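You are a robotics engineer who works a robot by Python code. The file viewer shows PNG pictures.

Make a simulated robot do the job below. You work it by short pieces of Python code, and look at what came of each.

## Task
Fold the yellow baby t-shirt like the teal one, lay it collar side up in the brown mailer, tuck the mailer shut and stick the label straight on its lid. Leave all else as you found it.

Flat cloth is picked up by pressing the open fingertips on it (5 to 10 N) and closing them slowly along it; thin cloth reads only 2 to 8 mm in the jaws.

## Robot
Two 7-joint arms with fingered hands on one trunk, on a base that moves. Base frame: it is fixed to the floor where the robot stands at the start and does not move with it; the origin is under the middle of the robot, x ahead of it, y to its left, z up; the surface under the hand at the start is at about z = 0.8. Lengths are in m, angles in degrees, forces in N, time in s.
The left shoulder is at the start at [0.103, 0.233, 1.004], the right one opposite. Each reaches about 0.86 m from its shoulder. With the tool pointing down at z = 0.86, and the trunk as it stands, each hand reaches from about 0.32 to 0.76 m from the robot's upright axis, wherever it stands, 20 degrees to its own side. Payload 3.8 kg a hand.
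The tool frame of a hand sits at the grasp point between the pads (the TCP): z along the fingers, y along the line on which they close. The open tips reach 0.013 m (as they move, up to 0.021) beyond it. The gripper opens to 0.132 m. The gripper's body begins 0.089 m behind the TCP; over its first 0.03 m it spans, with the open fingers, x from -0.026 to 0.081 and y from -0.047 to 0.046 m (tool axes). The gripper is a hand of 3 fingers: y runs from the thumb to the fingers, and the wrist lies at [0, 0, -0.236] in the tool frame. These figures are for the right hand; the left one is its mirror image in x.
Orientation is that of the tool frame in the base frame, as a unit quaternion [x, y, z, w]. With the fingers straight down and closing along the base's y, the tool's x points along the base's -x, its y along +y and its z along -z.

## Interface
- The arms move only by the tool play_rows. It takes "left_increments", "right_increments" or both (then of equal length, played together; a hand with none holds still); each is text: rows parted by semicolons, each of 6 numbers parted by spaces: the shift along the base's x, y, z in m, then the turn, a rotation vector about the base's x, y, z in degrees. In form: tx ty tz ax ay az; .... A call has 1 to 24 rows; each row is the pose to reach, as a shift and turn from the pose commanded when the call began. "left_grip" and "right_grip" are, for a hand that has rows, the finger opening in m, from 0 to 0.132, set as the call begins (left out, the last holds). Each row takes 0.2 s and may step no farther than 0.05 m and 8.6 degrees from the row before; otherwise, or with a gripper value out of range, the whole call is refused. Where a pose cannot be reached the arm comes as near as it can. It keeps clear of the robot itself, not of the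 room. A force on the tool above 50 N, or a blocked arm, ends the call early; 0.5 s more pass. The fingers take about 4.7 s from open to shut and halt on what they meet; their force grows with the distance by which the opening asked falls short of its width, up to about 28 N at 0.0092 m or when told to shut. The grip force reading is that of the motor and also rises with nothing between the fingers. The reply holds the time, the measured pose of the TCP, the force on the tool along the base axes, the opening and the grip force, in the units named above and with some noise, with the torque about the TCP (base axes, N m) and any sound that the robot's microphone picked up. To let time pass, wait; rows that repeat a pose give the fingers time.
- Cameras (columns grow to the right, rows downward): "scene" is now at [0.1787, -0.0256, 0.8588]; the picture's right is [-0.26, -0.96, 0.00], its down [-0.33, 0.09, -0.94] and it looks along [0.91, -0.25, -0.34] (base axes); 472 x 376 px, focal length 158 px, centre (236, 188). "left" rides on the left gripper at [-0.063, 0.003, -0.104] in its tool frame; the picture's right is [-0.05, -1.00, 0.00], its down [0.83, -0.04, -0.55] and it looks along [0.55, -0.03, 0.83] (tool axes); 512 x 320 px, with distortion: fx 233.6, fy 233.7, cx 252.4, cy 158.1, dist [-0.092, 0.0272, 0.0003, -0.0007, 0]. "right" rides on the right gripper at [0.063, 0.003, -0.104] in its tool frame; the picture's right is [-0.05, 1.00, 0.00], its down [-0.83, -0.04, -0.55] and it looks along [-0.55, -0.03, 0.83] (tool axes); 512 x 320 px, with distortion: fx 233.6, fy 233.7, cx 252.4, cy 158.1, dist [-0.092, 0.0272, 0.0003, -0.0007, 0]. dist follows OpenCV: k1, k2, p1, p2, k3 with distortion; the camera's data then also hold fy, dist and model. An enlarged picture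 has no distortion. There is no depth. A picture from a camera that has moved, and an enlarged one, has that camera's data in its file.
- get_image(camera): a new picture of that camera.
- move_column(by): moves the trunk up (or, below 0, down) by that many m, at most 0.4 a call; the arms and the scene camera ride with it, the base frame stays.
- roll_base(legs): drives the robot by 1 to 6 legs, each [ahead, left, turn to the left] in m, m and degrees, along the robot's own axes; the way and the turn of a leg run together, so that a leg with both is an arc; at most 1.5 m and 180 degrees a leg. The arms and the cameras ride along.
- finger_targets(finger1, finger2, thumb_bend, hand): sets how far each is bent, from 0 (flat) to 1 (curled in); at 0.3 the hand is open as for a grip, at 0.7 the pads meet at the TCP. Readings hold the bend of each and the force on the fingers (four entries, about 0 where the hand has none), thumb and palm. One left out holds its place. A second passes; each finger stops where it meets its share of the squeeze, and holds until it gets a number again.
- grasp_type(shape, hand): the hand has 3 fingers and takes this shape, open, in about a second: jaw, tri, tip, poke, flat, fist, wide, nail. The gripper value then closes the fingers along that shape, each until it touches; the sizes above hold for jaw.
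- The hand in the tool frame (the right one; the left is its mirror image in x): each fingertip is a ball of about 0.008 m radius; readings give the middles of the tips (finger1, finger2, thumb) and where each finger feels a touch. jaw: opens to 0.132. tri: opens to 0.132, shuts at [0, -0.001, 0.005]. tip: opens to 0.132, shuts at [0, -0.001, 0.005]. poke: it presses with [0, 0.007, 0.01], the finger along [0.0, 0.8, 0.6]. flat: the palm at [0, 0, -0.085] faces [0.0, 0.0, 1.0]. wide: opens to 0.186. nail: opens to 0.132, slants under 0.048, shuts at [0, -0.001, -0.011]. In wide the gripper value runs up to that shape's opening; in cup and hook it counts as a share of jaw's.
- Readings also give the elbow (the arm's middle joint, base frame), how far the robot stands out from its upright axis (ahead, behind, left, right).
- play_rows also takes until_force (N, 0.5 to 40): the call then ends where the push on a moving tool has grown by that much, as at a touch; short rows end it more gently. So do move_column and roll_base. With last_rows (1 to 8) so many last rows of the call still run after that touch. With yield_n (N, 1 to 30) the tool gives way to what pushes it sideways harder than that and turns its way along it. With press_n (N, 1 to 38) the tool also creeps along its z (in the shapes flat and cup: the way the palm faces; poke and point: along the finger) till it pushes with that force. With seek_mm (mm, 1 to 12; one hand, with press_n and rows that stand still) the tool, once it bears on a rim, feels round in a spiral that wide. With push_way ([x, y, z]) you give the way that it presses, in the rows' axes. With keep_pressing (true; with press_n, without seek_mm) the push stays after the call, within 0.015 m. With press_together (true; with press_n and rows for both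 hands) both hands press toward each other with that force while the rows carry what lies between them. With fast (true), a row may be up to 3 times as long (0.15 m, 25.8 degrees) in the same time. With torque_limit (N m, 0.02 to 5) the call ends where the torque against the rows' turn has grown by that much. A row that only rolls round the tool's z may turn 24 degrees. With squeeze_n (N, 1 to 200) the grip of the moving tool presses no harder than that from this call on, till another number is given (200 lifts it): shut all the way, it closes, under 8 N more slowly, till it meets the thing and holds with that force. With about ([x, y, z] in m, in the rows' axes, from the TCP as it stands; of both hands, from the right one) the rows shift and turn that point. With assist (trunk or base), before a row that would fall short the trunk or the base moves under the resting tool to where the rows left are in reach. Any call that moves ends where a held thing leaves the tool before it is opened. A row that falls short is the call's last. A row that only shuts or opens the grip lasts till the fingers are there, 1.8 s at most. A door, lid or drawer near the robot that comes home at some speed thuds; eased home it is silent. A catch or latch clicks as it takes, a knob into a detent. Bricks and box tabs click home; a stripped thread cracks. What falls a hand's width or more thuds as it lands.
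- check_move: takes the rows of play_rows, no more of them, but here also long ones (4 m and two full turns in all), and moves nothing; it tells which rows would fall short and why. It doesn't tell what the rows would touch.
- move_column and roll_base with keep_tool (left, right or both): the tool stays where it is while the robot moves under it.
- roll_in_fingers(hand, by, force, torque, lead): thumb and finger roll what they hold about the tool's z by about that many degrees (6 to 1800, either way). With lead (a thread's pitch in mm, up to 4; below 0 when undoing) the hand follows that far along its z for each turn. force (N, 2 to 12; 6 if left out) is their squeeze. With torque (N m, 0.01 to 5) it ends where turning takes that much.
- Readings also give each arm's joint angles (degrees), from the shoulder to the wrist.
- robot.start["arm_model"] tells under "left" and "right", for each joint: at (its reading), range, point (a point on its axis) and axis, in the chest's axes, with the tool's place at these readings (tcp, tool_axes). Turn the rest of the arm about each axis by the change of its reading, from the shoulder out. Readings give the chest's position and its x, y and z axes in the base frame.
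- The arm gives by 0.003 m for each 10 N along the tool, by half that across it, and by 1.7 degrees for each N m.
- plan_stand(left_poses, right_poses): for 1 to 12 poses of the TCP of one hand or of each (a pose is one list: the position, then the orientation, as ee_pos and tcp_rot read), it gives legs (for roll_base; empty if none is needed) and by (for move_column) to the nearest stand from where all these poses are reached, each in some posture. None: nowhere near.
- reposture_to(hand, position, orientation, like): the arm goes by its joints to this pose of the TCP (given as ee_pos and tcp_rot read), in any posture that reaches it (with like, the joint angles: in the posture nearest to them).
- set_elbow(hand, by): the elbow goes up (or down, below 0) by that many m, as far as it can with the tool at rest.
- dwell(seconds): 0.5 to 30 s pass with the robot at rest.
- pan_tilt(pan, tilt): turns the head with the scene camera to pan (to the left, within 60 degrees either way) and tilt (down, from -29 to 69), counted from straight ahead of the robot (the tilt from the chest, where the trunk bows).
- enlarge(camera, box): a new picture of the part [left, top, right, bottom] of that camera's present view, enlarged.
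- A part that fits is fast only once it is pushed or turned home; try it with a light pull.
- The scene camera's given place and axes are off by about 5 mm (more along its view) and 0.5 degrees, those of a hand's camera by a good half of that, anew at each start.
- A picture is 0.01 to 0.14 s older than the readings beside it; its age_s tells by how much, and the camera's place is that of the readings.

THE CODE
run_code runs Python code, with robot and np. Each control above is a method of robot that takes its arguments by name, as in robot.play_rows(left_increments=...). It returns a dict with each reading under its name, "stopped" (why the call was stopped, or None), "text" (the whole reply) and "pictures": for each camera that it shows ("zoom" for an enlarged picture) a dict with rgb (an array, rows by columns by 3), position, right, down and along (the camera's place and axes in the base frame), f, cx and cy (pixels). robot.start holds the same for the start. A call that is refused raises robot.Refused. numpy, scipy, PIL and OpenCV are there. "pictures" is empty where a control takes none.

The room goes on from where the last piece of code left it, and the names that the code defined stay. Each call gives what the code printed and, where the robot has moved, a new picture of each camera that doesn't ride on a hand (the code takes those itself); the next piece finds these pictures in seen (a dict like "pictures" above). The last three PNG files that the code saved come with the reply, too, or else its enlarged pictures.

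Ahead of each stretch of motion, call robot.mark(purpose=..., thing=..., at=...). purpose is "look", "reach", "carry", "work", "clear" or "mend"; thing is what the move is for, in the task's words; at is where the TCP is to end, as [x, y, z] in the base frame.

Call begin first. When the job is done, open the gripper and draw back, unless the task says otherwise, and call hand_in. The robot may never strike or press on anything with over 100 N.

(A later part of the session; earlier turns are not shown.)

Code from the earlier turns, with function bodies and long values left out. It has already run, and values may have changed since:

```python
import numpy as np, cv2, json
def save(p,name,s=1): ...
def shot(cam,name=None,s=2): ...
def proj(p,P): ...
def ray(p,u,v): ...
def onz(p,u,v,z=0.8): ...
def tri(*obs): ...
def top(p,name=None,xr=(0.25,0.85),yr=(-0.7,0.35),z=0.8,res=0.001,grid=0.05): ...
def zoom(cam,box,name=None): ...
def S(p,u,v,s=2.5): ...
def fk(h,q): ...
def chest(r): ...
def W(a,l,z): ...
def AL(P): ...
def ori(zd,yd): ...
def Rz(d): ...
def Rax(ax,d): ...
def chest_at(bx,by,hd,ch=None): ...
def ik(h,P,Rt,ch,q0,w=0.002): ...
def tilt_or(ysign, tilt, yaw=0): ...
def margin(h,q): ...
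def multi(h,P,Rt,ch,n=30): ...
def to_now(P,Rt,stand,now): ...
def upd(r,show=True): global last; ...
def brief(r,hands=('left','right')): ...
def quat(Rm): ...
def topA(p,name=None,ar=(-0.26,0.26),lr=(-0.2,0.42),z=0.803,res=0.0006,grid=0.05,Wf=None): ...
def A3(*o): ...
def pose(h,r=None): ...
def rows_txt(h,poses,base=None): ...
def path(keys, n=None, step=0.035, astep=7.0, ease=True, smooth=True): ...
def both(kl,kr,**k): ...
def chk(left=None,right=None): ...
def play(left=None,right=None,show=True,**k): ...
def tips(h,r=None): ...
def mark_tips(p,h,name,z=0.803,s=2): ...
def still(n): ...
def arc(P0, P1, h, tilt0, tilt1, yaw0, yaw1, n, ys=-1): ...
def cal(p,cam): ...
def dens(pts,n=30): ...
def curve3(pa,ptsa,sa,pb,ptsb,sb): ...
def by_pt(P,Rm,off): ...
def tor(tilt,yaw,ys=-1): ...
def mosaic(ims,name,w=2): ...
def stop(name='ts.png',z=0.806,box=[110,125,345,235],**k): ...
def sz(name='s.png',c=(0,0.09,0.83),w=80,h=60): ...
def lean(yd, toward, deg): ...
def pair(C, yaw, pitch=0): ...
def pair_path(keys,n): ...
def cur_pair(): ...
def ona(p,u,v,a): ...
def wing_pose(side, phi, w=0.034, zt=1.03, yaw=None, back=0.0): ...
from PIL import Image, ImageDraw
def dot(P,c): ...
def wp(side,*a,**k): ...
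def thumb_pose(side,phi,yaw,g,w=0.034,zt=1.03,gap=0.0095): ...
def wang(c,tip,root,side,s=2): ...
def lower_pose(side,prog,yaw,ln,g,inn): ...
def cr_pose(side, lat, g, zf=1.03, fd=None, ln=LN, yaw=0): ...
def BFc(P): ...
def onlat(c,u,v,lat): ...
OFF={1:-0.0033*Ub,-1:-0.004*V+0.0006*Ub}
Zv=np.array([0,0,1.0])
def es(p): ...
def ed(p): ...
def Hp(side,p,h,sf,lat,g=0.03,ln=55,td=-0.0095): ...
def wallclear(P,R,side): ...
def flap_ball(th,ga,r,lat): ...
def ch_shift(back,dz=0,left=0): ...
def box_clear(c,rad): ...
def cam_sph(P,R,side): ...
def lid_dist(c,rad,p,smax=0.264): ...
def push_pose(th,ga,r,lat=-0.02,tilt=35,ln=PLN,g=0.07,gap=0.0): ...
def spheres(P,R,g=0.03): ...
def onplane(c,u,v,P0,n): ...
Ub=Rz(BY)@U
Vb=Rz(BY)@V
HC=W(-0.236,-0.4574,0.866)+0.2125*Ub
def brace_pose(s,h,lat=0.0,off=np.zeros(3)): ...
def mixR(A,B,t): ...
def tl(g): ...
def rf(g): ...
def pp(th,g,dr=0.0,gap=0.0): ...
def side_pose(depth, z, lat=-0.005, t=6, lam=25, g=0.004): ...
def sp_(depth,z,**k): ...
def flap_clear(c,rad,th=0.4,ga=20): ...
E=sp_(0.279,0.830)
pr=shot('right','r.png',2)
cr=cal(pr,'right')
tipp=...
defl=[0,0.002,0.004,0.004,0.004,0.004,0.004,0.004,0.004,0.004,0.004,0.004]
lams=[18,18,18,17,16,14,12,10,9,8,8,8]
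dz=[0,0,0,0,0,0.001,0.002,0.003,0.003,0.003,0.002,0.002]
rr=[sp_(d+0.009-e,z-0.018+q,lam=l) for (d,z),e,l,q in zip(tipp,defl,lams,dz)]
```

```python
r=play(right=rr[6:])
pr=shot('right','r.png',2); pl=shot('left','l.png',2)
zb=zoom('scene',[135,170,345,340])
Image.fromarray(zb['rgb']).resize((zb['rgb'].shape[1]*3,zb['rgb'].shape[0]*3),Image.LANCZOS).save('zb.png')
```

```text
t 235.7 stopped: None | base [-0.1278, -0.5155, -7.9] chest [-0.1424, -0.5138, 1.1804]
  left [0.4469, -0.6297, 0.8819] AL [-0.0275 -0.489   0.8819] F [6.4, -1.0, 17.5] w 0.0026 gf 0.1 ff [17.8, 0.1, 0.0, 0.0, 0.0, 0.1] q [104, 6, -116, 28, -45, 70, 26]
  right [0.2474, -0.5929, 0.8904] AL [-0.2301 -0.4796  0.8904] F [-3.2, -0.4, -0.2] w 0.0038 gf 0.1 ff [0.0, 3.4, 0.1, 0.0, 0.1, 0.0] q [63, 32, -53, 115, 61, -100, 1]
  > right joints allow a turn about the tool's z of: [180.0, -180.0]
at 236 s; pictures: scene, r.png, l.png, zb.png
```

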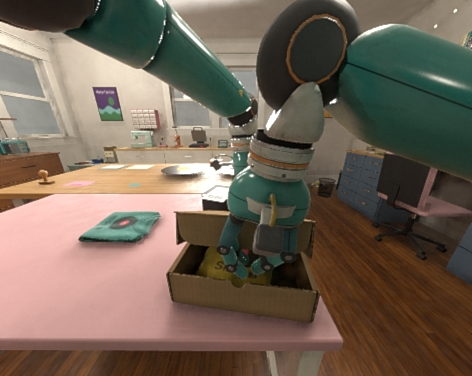

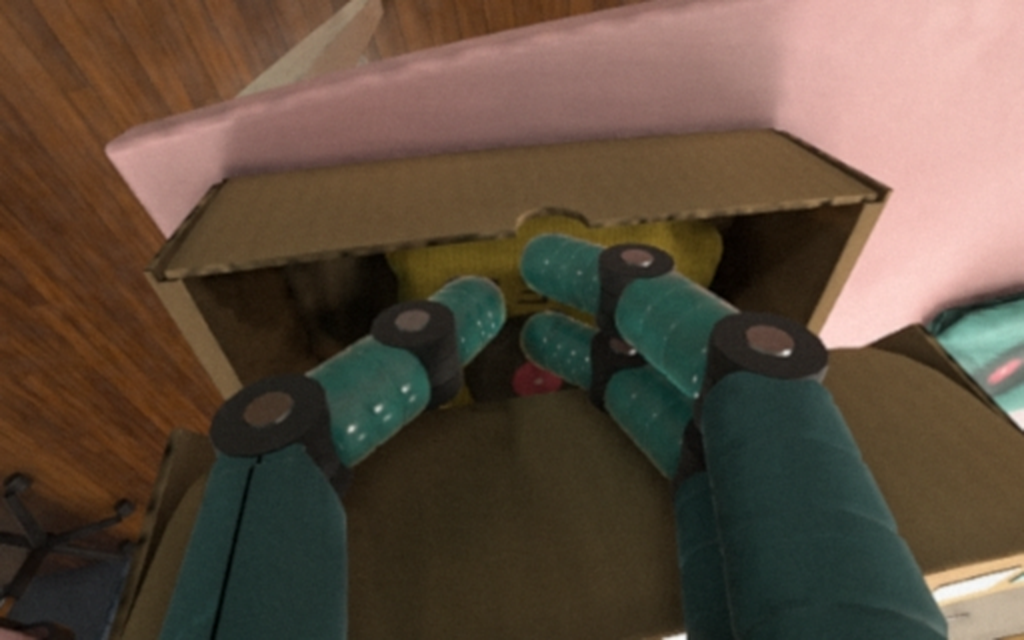

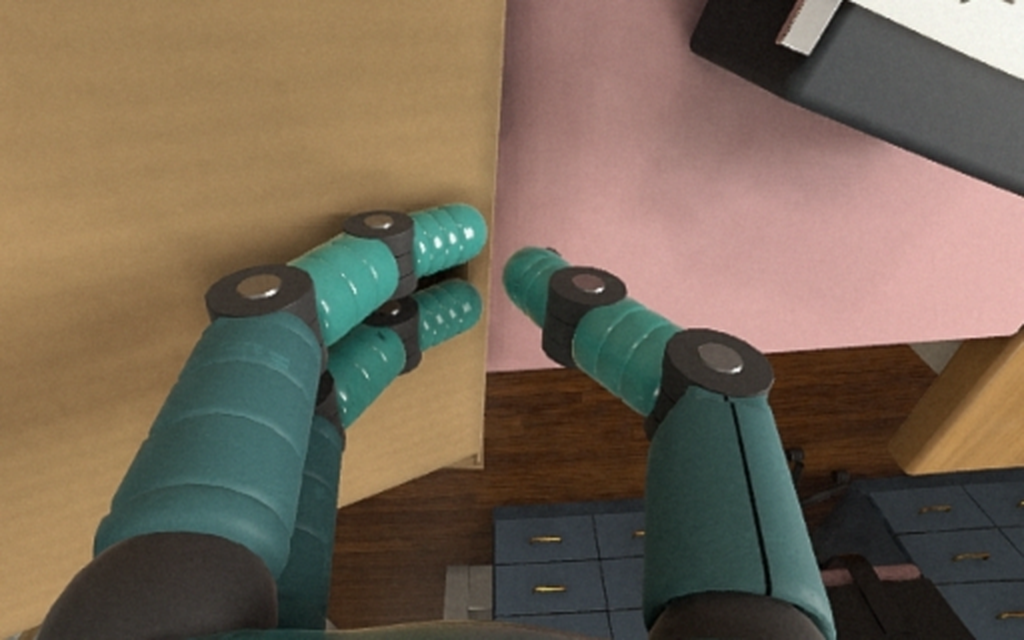

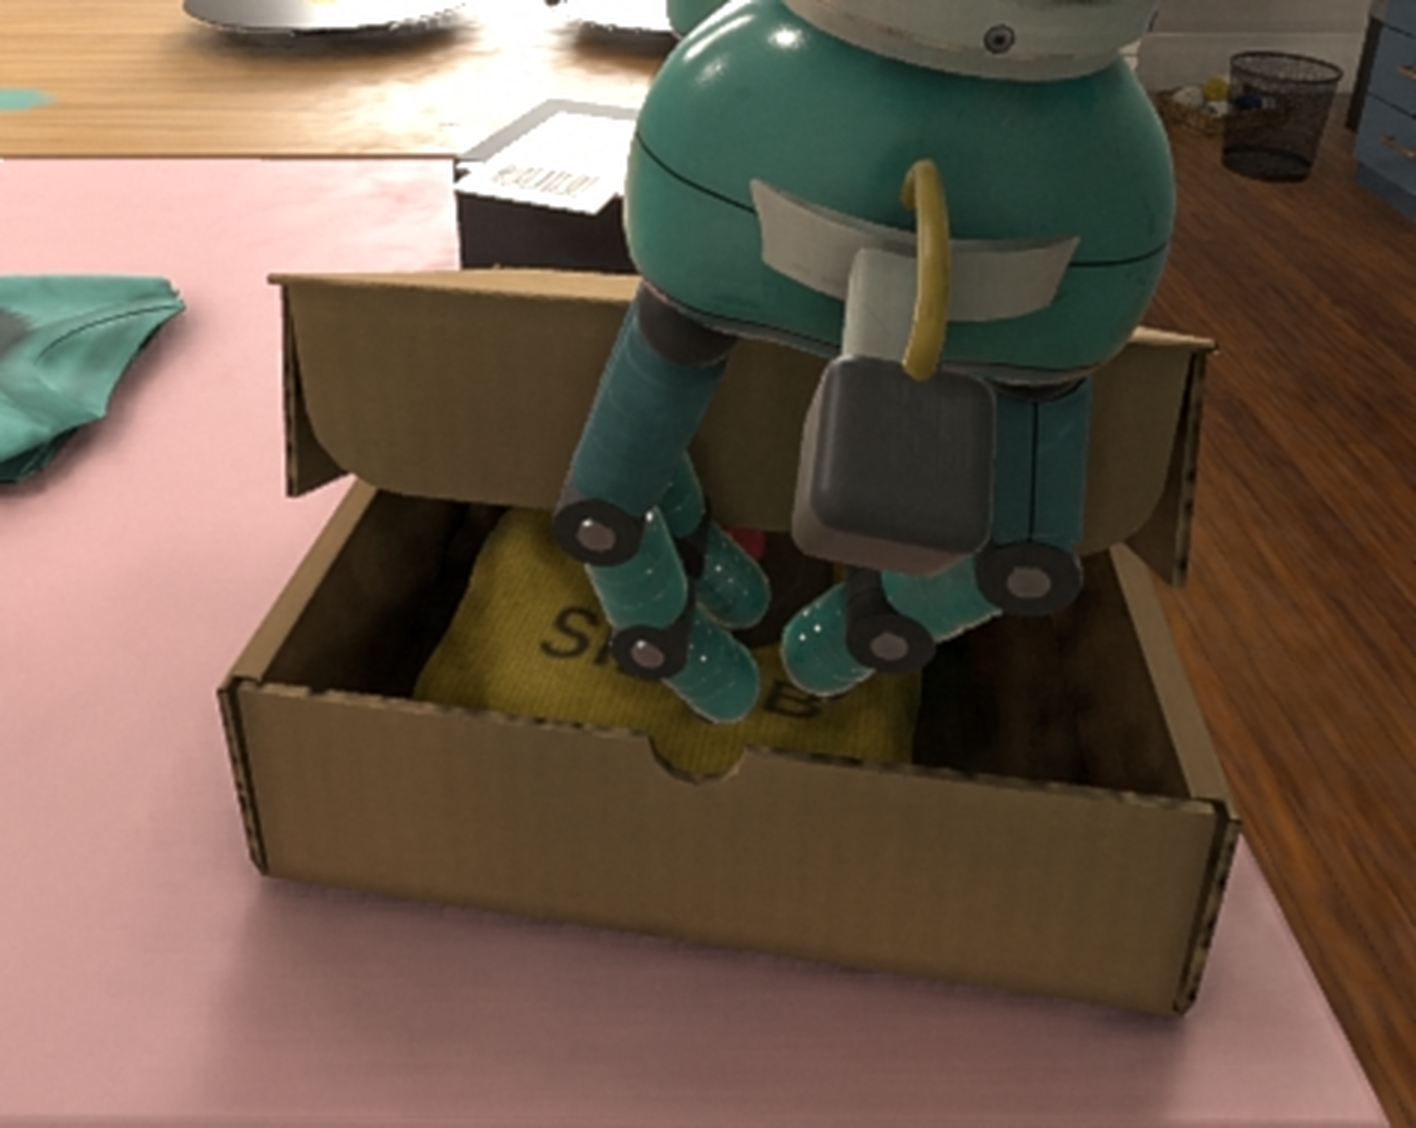

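```python
cr=cal(pr,'right')
for nm,(u,v),la in (('cL',(269,279),0.1025),('cR',(1218,347),-0.1025)):
    b=BFc(onlat(zb,u/3,v/3,la)); print(nm,np.round(b,4),np.hypot(b[0],b[2]-0.866),np.degrees(np.arctan2(b[2]-0.8675,b[0])))
print('FLt',np.round(BFc(onz(zb,219/3,690/3,0.864)),4),'FRt',np.round(BFc(onz(zb,1240/3,820/3,0.864)),4))
print('R cam front wall corners',np.round(BFc(onz(cr,146/2,273/2,0.864)),4),np.round(BFc(onz(cr,891/2,190/2,0.864)),4),'z.867',np.round(BFc(onz(cr,146/2,273/2,0.867)),4),np.round(BFc(onz(cr,891/2,190/2,0.867)),4))
print('bottom corners',np.round(BFc(onz(cr,224/2,180/2,0.80)),4),np.round(BFc(onz(cr,776/2,129/2,0.80)),4))
print('tips',[np.round(BFc(np.array(t)),4) for t in tips('right')])
for zz in (0.903,0.908): print('flap tip',np.round(BFc(onz(cr,540/2,395/2,zz)),4),np.round(BFc(onz(zb,780/3,531/3,zz)),4))
print([np.round(proj(zb,np.array(t))[0]*3) for t in tips('right')])
```

```text
cL [0.1864 0.1025 0.9612] 0.2093092464336312 26.68986290630669
cR [ 0.1866 -0.1025  0.9617] 0.20968490760696334 26.780682376206904
FLt [0.2127 0.1149 0.864 ] FRt [ 0.2121 -0.1149  0.864 ]
R cam front wall corners [ 0.2149 -0.1223  0.864 ] [0.2152 0.1099 0.864 ] z.867 [ 0.2166 -0.1201  0.867 ] [0.2169 0.1063 0.867 ]
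bottom corners [ 0.2151 -0.1205  0.8   ] [0.2145 0.1093 0.8   ]
tips [array([ 0.2156, -0.0098,  0.886 ]), array([ 0.1911, -0.0101,  0.8874]), array([ 0.2036, -0.0319,  0.8851])]
flap tip [ 0.1864 -0.017   0.903 ] [ 0.1847 -0.0159  0.903 ]
flap tip [ 0.1924 -0.0181  0.908 ] [ 0.1904 -0.016   0.908 ]
[array([741., 694.]), array([752., 601.]), array([845., 663.])]
at 236 s; pictures: none, as the robot has not moved
```

```python
OFF[-1]=-0.0056*Vb-0.0023*Ub
def fb(th,ga,r_,t=20,lam=14):
    b=BFc(flap_ball(th,ga,r_,0)); return side_pose(b[0],b[2],lat=-0.004,t=t,lam=lam)
def sq(d,z,t,lam): return side_pose(d,z,lat=-0.004,t=t,lam=lam)
rr=[sq(0.194,0.8885,7,8),sq(0.204,0.891,8,9),sq(0.215,0.896,10,10),sq(0.223,0.903,12,11),sq(0.226,0.911,14,12),sq(0.2245,0.918,16,13),
    fb(26.7,58,0.046,18),fb(26.7,59,0.040),fb(26,63,0.037),fb(24,71,0.036),fb(22,80,0.035),fb(20.3,88,0.034),fb(19.3,92,0.0335)]
print(np.round(AL(pose('right')[0]),4))
for P,R in rr: print(np.round(AL(P),4))
t=chk(None,rr+[fb(11.5,92,0.033)])
P,R=fb(11.5,90,0.033); print([np.round(BFc(P-OFF[-1]+R@np.array(x)),4) for x in ([-0.012,0.01,0.005],[0.012,0.01,0.005],[0,-0.011,0.004])])
```

```text
[-0.2301 -0.4796  0.8904]
[-0.235  -0.4779  0.8906]
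[-0.245  -0.4766  0.8927]
[-0.2559 -0.4751  0.8971]
[-0.2638 -0.474   0.9034]
[-0.2667 -0.4736  0.9108]
[-0.2652 -0.4739  0.9172]
[-0.2594 -0.4748  0.9243]
[-0.2557 -0.4753  0.9285]
[-0.2533 -0.4756  0.9269]
[-0.2519 -0.4759  0.918 ]
[-0.2495 -0.4762  0.9095]
[-0.247  -0.4766  0.9029]
[-0.2459 -0.4767  0.8993]
every row is in reach
right fingertips at the last pose, as now bent (base frame): [[0.22, -0.572, 0.866], [0.242, -0.578, 0.874], [0.226, -0.596, 0.866]]
[array([ 0.2138, -0.004 ,  0.8746]), array([ 0.2364, -0.004 ,  0.8664]), array([ 0.2237, -0.0246,  0.8666])]
at 236 s; pictures: scene
```

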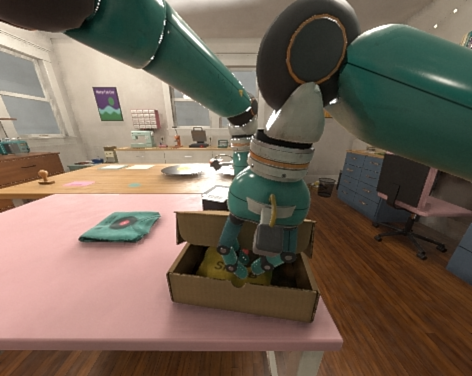

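```python
robot.mark(purpose='work',thing='tuck flap of the mailer',at=[float(x) for x in rr[-1][0]])
r=play(right=rr)
pr=shot('right','r.png',2)
zb=zoom('scene',[135,170,345,340])
Image.fromarray(zb['rgb']).resize((zb['rgb'].shape[1]*3,zb['rgb'].shape[0]*3),Image.LANCZOS).save('zb.png')
```

```text
t 238.7 stopped: None | base [-0.1278, -0.5155, -7.9] chest [-0.142, -0.5136, 1.1803]
  left [0.4461, -0.6296, 0.8822] AL [-0.0283 -0.489   0.8822] F [5.7, -1.3, 15.4] w 0.0029 gf 0.1 ff [15.4, 0.0, 0.0, 0.2, 0.0, 0.1] q [104, 7, -116, 29, -45, 70, 26]
  right [0.2332, -0.5872, 0.9003] AL [-0.245  -0.4759  0.9003] F [-1.6, 1.8, 0.0] w 0.0046 gf 0.1 ff [0.0, 2.3, 0.0, 0.1, 0.0, 0.0] q [63, 37, -60, 130, 47, -96, 9]
  > right joints allow a turn about the tool's z of: [190.0, -290.0]
at 239 s; pictures: scene, r.png, zb.png
```

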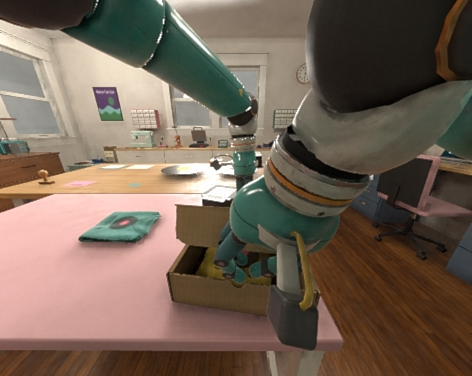

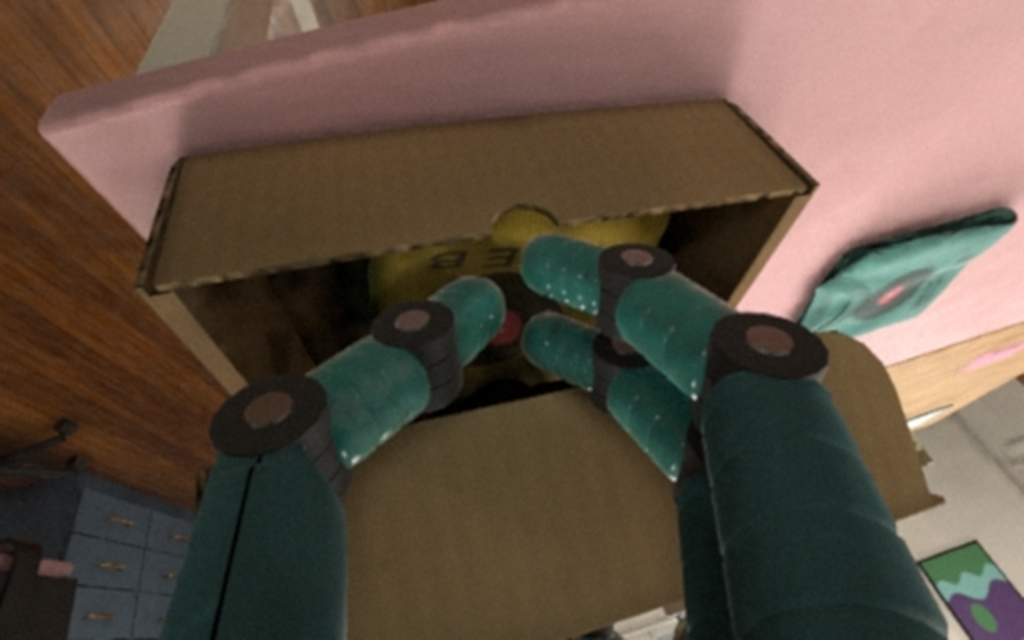

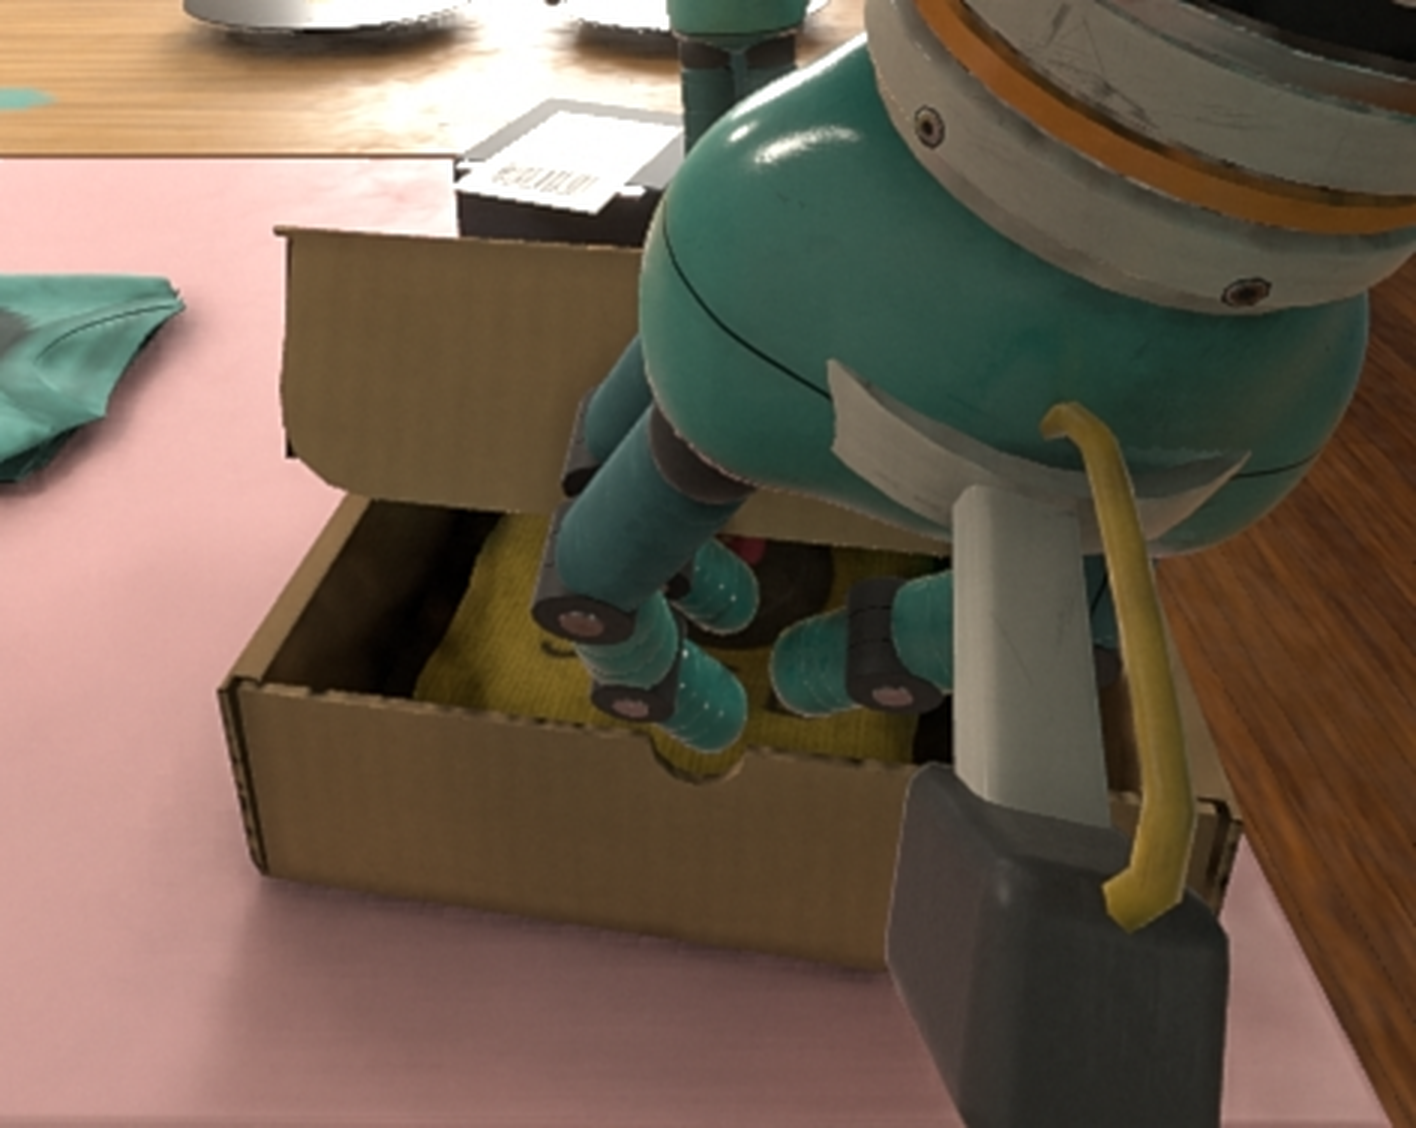

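```python
cr=cal(pr,'right')
b=BFc(onlat(zb,274/3,229/3,0.1025)); th=np.degrees(np.arctan2(b[2]-0.8675,b[0])); print(np.round(b,4),th)
for zz in (0.910,0.914,0.918): print('flap tip',np.round(BFc(onz(cr,540/2,398/2,zz)-OFF[-1]),4),np.round(BFc(onz(zb,800/3,544/3,zz)),4))
b0=BFc(np.array(tips('right')[1])-OFF[-1]); print('ball',np.round(b0,4))
rr=[sq(b0[0]+dd,b0[2]+dz_,20,14) for dd,dz_ in ((0.005,0.0),(0.014,0.0015),(0.024,0.004),(0.034,0.007),(0.042,0.014),(0.045,0.026),(0.044,0.04),(0.038,0.052))]
print([np.round(AL(p),3) for p,_ in rr]); t=chk(None,rr)
```

```text
[0.1816 0.1025 0.9714] 29.77412577071663
flap tip [ 0.1857 -0.0069  0.91  ] [ 0.1962 -0.0204  0.91  ]
flap tip [ 0.1943 -0.0089  0.914 ] [ 0.2007 -0.0204  0.914 ]
flap tip [ 0.203 -0.011  0.918] [ 0.2052 -0.0204  0.918 ]
ball [ 0.2041 -0.0025  0.9015]
[array([-0.25 , -0.476,  0.9  ]), array([-0.259, -0.475,  0.901]), array([-0.269, -0.473,  0.904]), array([-0.279, -0.472,  0.907]), array([-0.286, -0.471,  0.914]), array([-0.289, -0.47 ,  0.926]), array([-0.288, -0.471,  0.94 ]), array([-0.282, -0.471,  0.952])]
every row is in reach
right fingertips at the last pose, as now bent (base frame): [[0.19, -0.565, 0.944], [0.212, -0.571, 0.953], [0.197, -0.588, 0.945]]
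at 239 s; pictures: scene
```

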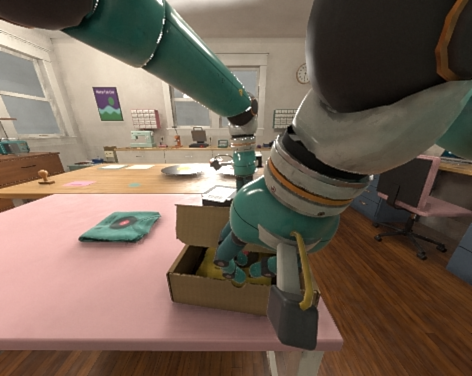

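```python
rr=[sq(b0[0]+dd,b0[2]+dz_,20,14) for dd,dz_ in ((0.006,0.0),(0.016,0.001),(0.027,0.003),(0.038,0.006),(0.046,0.014),(0.048,0.027),(0.046,0.041),(0.040,0.052))]
robot.mark(purpose='mend',thing='tuck flap of the mailer',at=[float(x) for x in rr[-1][0]])
r=play(right=rr)
pr=shot('right','r.png',2)
zb=zoom('scene',[135,170,345,340])
Image.fromarray(zb['rgb']).resize((zb['rgb'].shape[1]*3,zb['rgb'].shape[0]*3),Image.LANCZOS).save('zb.png')
```

```text
t 241.4 stopped: None | base [-0.1278, -0.5155, -7.9] chest [-0.1419, -0.5138, 1.1802]
  left [0.4457, -0.6294, 0.8803] AL [-0.0287 -0.4888  0.8803] F [3.5, -0.5, 15.0] w 0.0035 gf 0.0 ff [14.6, 0.0, 0.0, 0.0, 0.0, 0.1] q [104, 7, -116, 29, -45, 69, 26]
  right [0.1957, -0.5773, 0.9507] AL [-0.2835 -0.4711  0.9507] F [0.5, 0.3, 0.2] w 0.0041 gf 0.2 ff [0.0, 0.1, 0.0, 0.0, 0.0, 0.0] q [73, 37, -61, 138, 56, -100, 22]
  > right joints allow a turn about the tool's z of: [160.0, -330.0]
at 241 s; pictures: scene, r.png, zb.png
```

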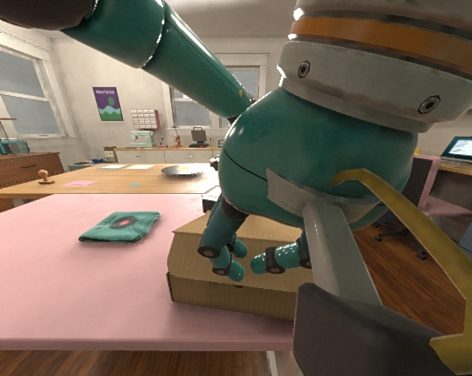

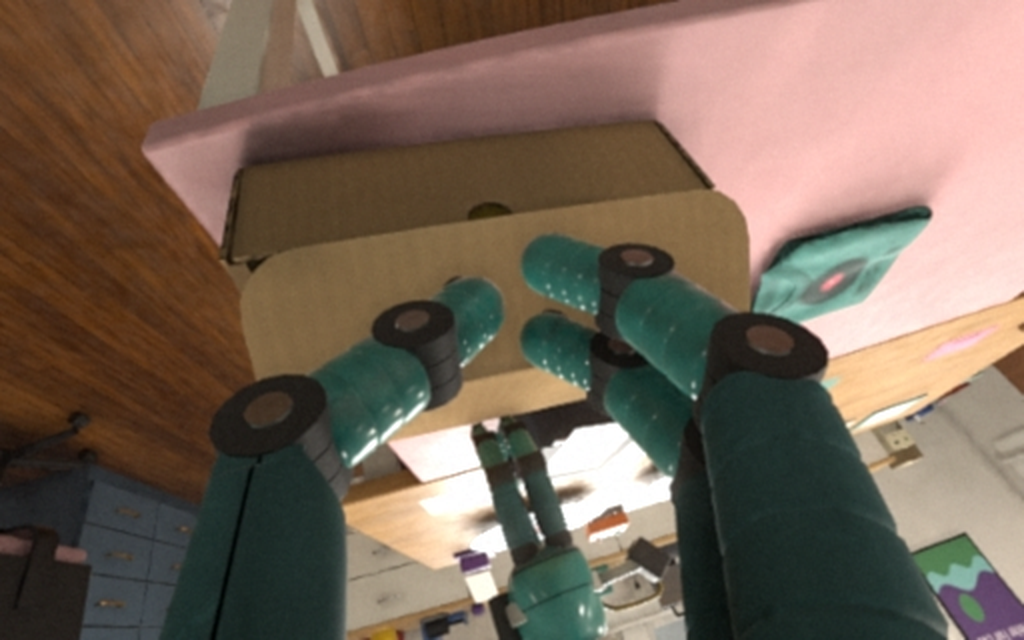

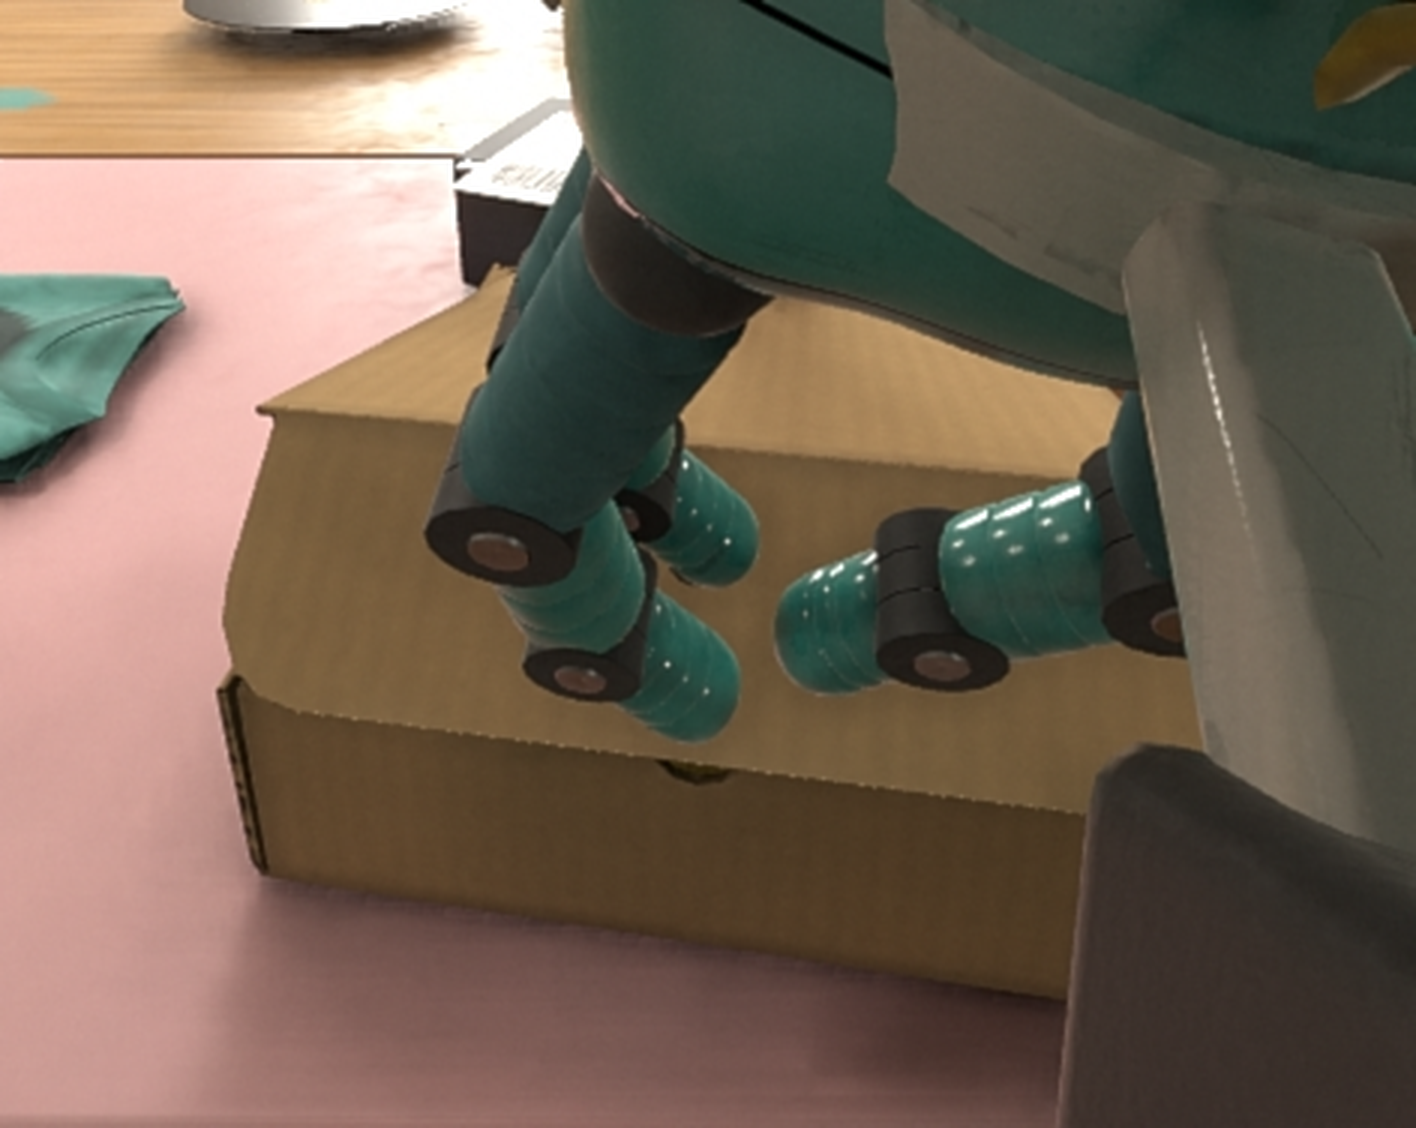

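```python
cr=cal(pr,'right')
b=BFc(onlat(zb,256/3,409/3,0.1025)); th=np.degrees(np.arctan2(b[2]-0.8675,b[0])); print(np.round(b,4),th)
K0=HC+0.2085*es(90-th)
for g in (36,40,44,48):
    f=-Ub*np.cos(np.radians(g))-Zv*np.sin(np.radians(g)); n=-Ub*np.sin(np.radians(g))+Zv*np.cos(np.radians(g))
    o=[]
    for c,u,v,s,of in ((zb,600,752,3,0),(zb,224,610,3,0),(cr,490,218,2,1),(cr,241,310,2,1),(cr,749,250,2,1)):
        Q=onplane(c,u/s,v/s,K0+0.0015*n+of*OFF[-1],n)-of*OFF[-1]; o.append((round(float((Q-K0)@f),4),round(float((Q-K0)@Vb),4)))
    print(g,o)
print('ball',np.round(BFc(np.array(tips('right')[1])-OFF[-1]),4))
zb2=zoom('scene',[160,215,200,250]); b=BFc(onlat(zb2,0,0,0.1025))
save(zb2,'z2.png',1)
```

```text
[0.1992 0.1025 0.9348] 18.681983618789236
36 [(0.057, 0.0142), (0.041, 0.0952), (0.0576, -0.0097), (0.0406, -0.0967), (0.0304, 0.0958)]
40 [(0.0569, 0.0149), (0.0407, 0.0967), (0.0572, -0.009), (0.04, -0.0977), (0.0297, 0.0975)]
44 [(0.0571, 0.0155), (0.0406, 0.0981), (0.0571, -0.0083), (0.0396, -0.0987), (0.0293, 0.0992)]
48 [(0.0575, 0.0161), (0.0407, 0.0996), (0.0572, -0.0075), (0.0394, -0.0997), (0.029, 0.1008)]
ball [ 0.2429 -0.0053  0.952 ]
at 241 s; pictures: z2.png
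```

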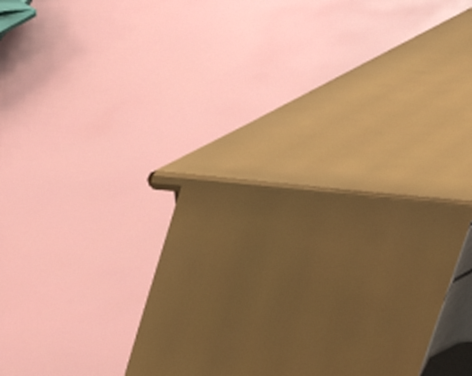

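```python
P0,R0=pose('right')
def fb2(th,ga,r_,gap=0.0,t=18,lam=6):
    n=-Ub*np.sin(np.radians(ga))+Zv*np.cos(np.radians(ga))
    b=BFc(flap_ball(th,ga,r_,0)+gap*n); return side_pose(b[0],b[2],lat=-0.004,t=t,lam=lam)
rr=[sq(0.2435,0.943,19.5,12),sq(0.244,0.929,19,9),sq(0.244,0.918,18,7),fb2(18.7,40,0.046,gap=0.002),fb2(18.9,46,0.0445),fb2(19.2,54,0.043),fb2(19.5,63,0.0415),fb2(19.8,72,0.04),fb2(20,81,0.0385),fb2(19.8,88,0.0375),fb2(19.4,92,0.037)]
print([np.round(AL(p),3) for p,_ in rr]); t=chk(None,rr+[fb2(12.5,92,0.037)])
if 'every row' in t:
    robot.mark(purpose='work',thing='brown mailer',at=[float(x) for x in pose('left')[0]])
    r=robot.play_rows(left_increments=still(4),press_n=9,keep_pressing=True); upd(r)
    zb=zoom('scene',[135,170,345,340]); save(zb,'zb.png',3); pl=shot('left','l.png',2)
```

```text
[array([-0.284, -0.471,  0.942]), array([-0.285, -0.471,  0.928]), array([-0.285, -0.471,  0.918]), array([-0.281, -0.471,  0.912]), array([-0.276, -0.472,  0.908]), array([-0.271, -0.473,  0.905]), array([-0.265, -0.474,  0.903]), array([-0.259, -0.474,  0.902]), array([-0.252, -0.475,  0.901]), array([-0.248, -0.476,  0.9  ]), array([-0.246, -0.476,  0.898])]
every row is in reach
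right fingertips at the last pose, as now bent (base frame): [[0.218, -0.573, 0.866], [0.24, -0.58, 0.874], [0.224, -0.596, 0.869]]
t 242.5 stopped: None | base [-0.1278, -0.5155, -7.9] chest [-0.1413, -0.5137, 1.18]
  left [0.4458, -0.6294, 0.8817] AL [-0.0286 -0.4888  0.8817] F [4.1, -0.7, 9.1] w 0.0017 gf 0.1 ff [9.1, 0.1, 0.0, 0.1, 0.0, 0.0] q [104, 7, -116, 30, -45, 69, 27]
  right [0.1962, -0.5773, 0.9506] AL [-0.283  -0.4711  0.9506] F [0.4, 0.1, 0.0] w 0.0041 gf 0.0 ff [0.0, 0.0, 0.0, 0.1, 0.0, 0.0] q [73, 37, -61, 138, 56, -100, 22]
  > left joints allow a turn about the tool's z of: [200.0, -150.0]
at 243 s; pictures: scene, zb.png, l.png
```

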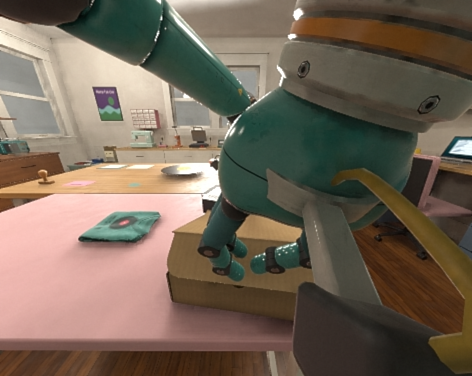

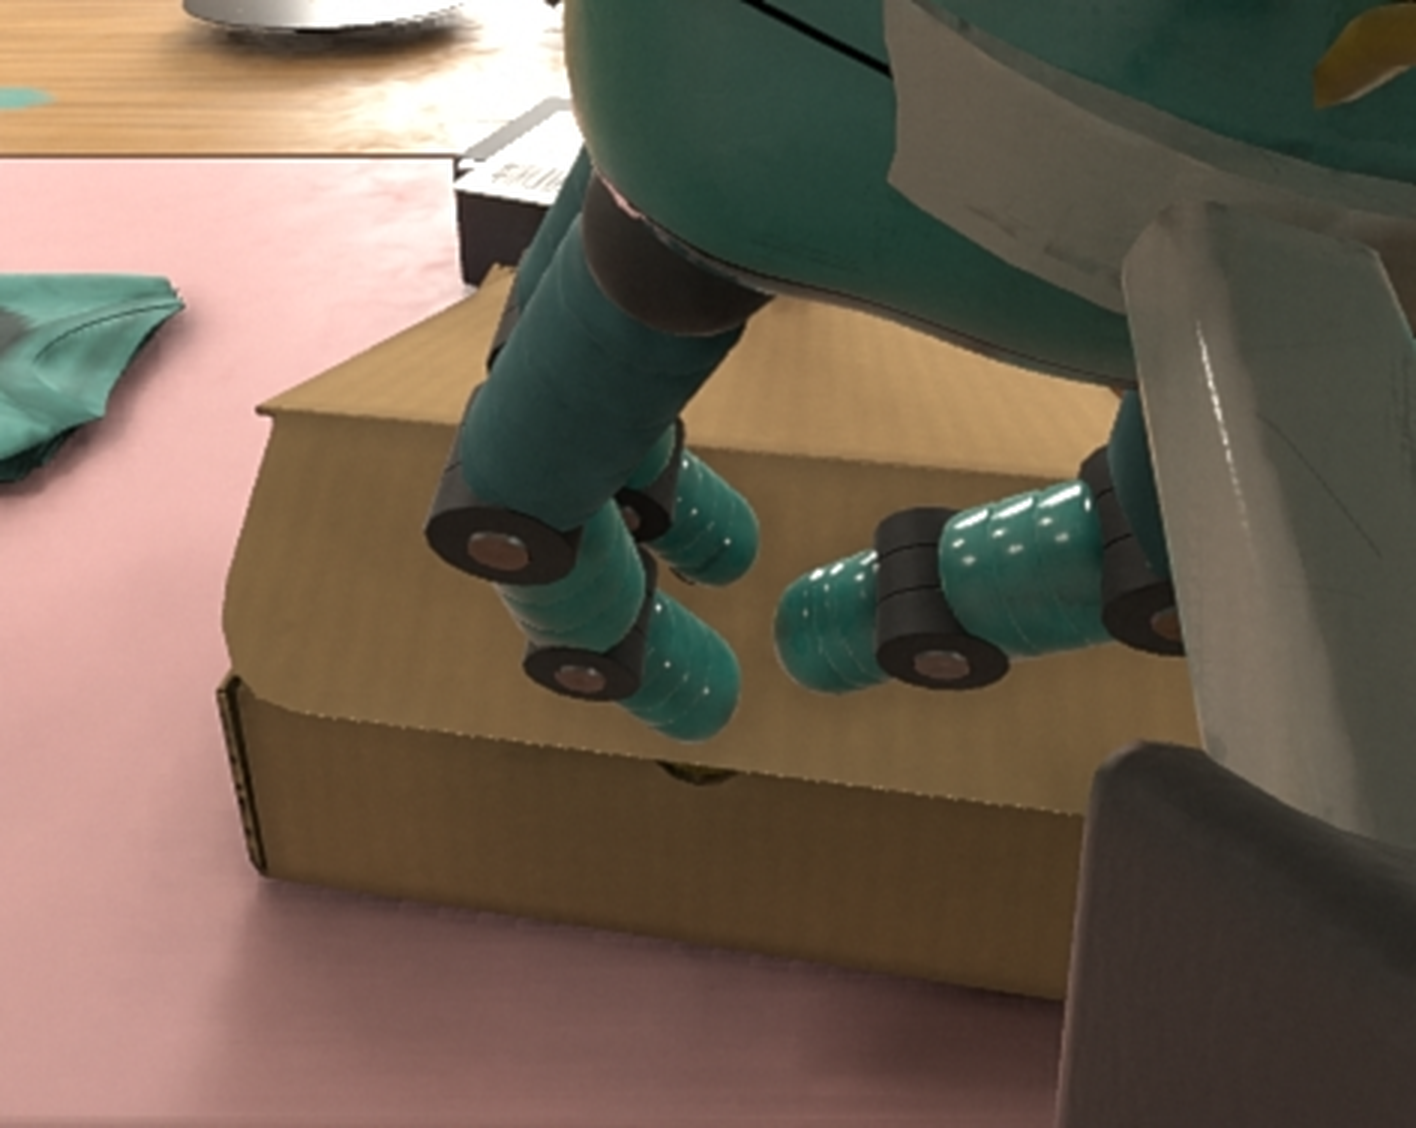

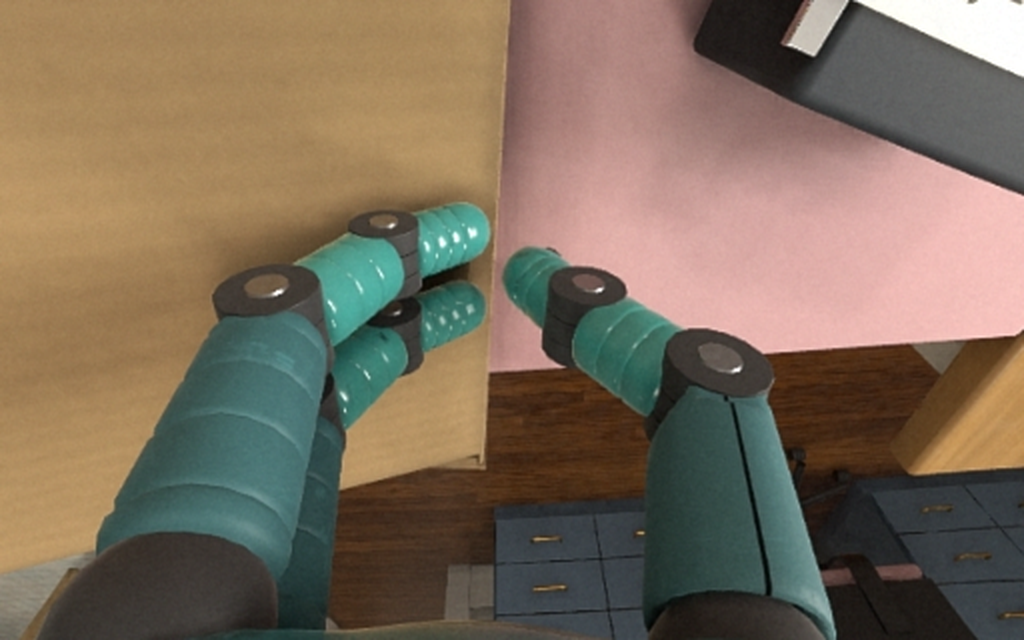

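```python
robot.mark(purpose='work',thing='tuck flap of the mailer',at=[float(x) for x in rr[-1][0]])
r=play(right=rr)
pr=shot('right','r.png',2)
zb=zoom('scene',[135,170,345,340]); save(zb,'zb.png',3)
```

```text
t 245.2 stopped: None | base [-0.1278, -0.5155, -7.9] chest [-0.1428, -0.5136, 1.1801]
  left [0.444, -0.6288, 0.8794] AL [-0.0305 -0.4885  0.8794] F [2.3, 0.4, 10.2] w 0.0026 gf 0.0 ff [9.9, 0.0, 0.0, 0.0, 0.1, 0.2] q [104, 7, -116, 30, -45, 69, 27]
  right [0.2296, -0.5874, 0.8983] AL [-0.2485 -0.4765  0.8983] F [-5.0, 0.3, 1.0] w 0.0041 gf 0.1 ff [0.0, 5.4, 0.0, 0.0, 0.0, 0.0] q [75, 36, -70, 125, 56, -96, 17]
  > right joints allow a turn about the tool's z of: [170.0, -280.0]
at 245 s; pictures: scene, r.png, zb.png
```

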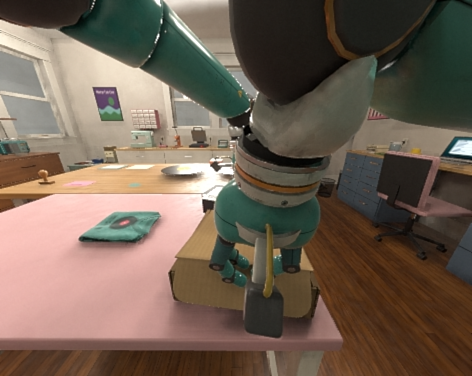

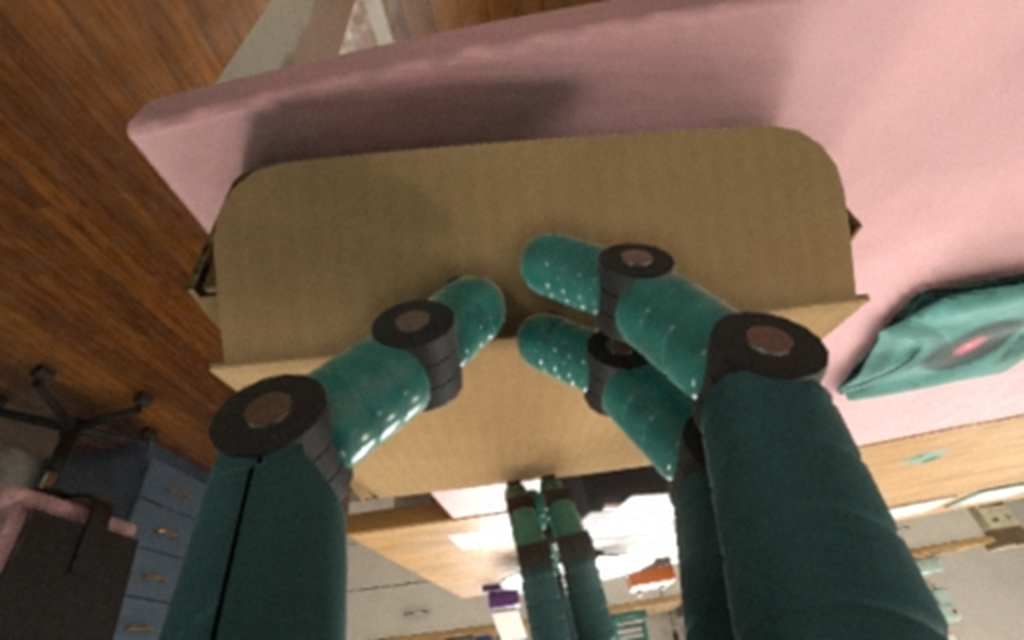

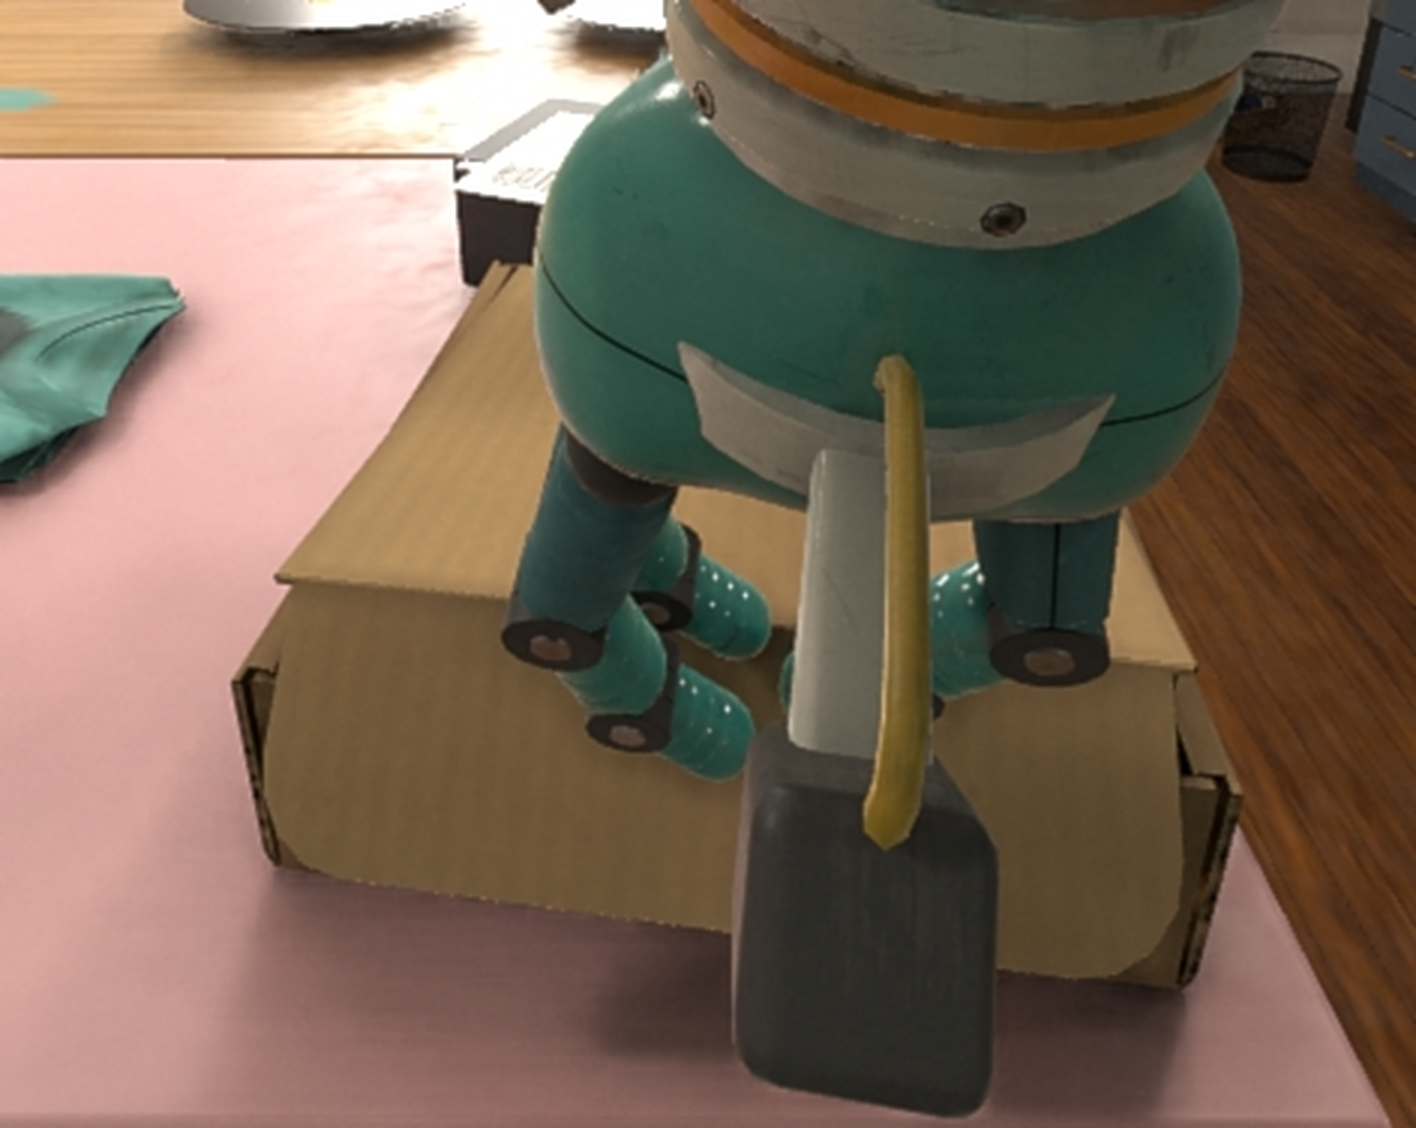

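```python
b0=BFc(np.array(tips('right')[1])-OFF[-1]); print(np.round(b0,4))
rr=[sq(d,z,20,l) for d,z,l in ((0.216,0.899,7),(0.228,0.897,8),(0.241,0.890,9),(0.252,0.878,10),(0.258,0.864,11),(0.260,0.850,12),(0.260,0.843,12))]
t=chk(None,rr)
if 'every row' in t:
    robot.mark(purpose='mend',thing='tuck flap of the mailer',at=[float(x) for x in rr[-1][0]])
    r=play(right=rr)
    r=robot.play_rows(left_increments=still(4),press_n=15,keep_pressing=True); upd(r)
    pr=shot('right','r.png',2); pl=shot('left','l.png',2)
    zb=zoom('scene',[135,170,345,340]); save(zb,'zb.png',3)
```

```text
[ 0.2073 -0.0061  0.8979]
right hand would fall short: row 5 (row 5: the arm would meet the robot's body; short by 0.011 m and 1.0 degrees; another posture of the arm reaches the last pose; with assist the robot looks for a place from which the rows are in reach)
right fingertips at the last pose, as now bent (base frame): [[0.174, -0.56, 0.835], [0.196, -0.568, 0.843], [0.181, -0.583, 0.836]]
at 245 s; pictures: scene
```

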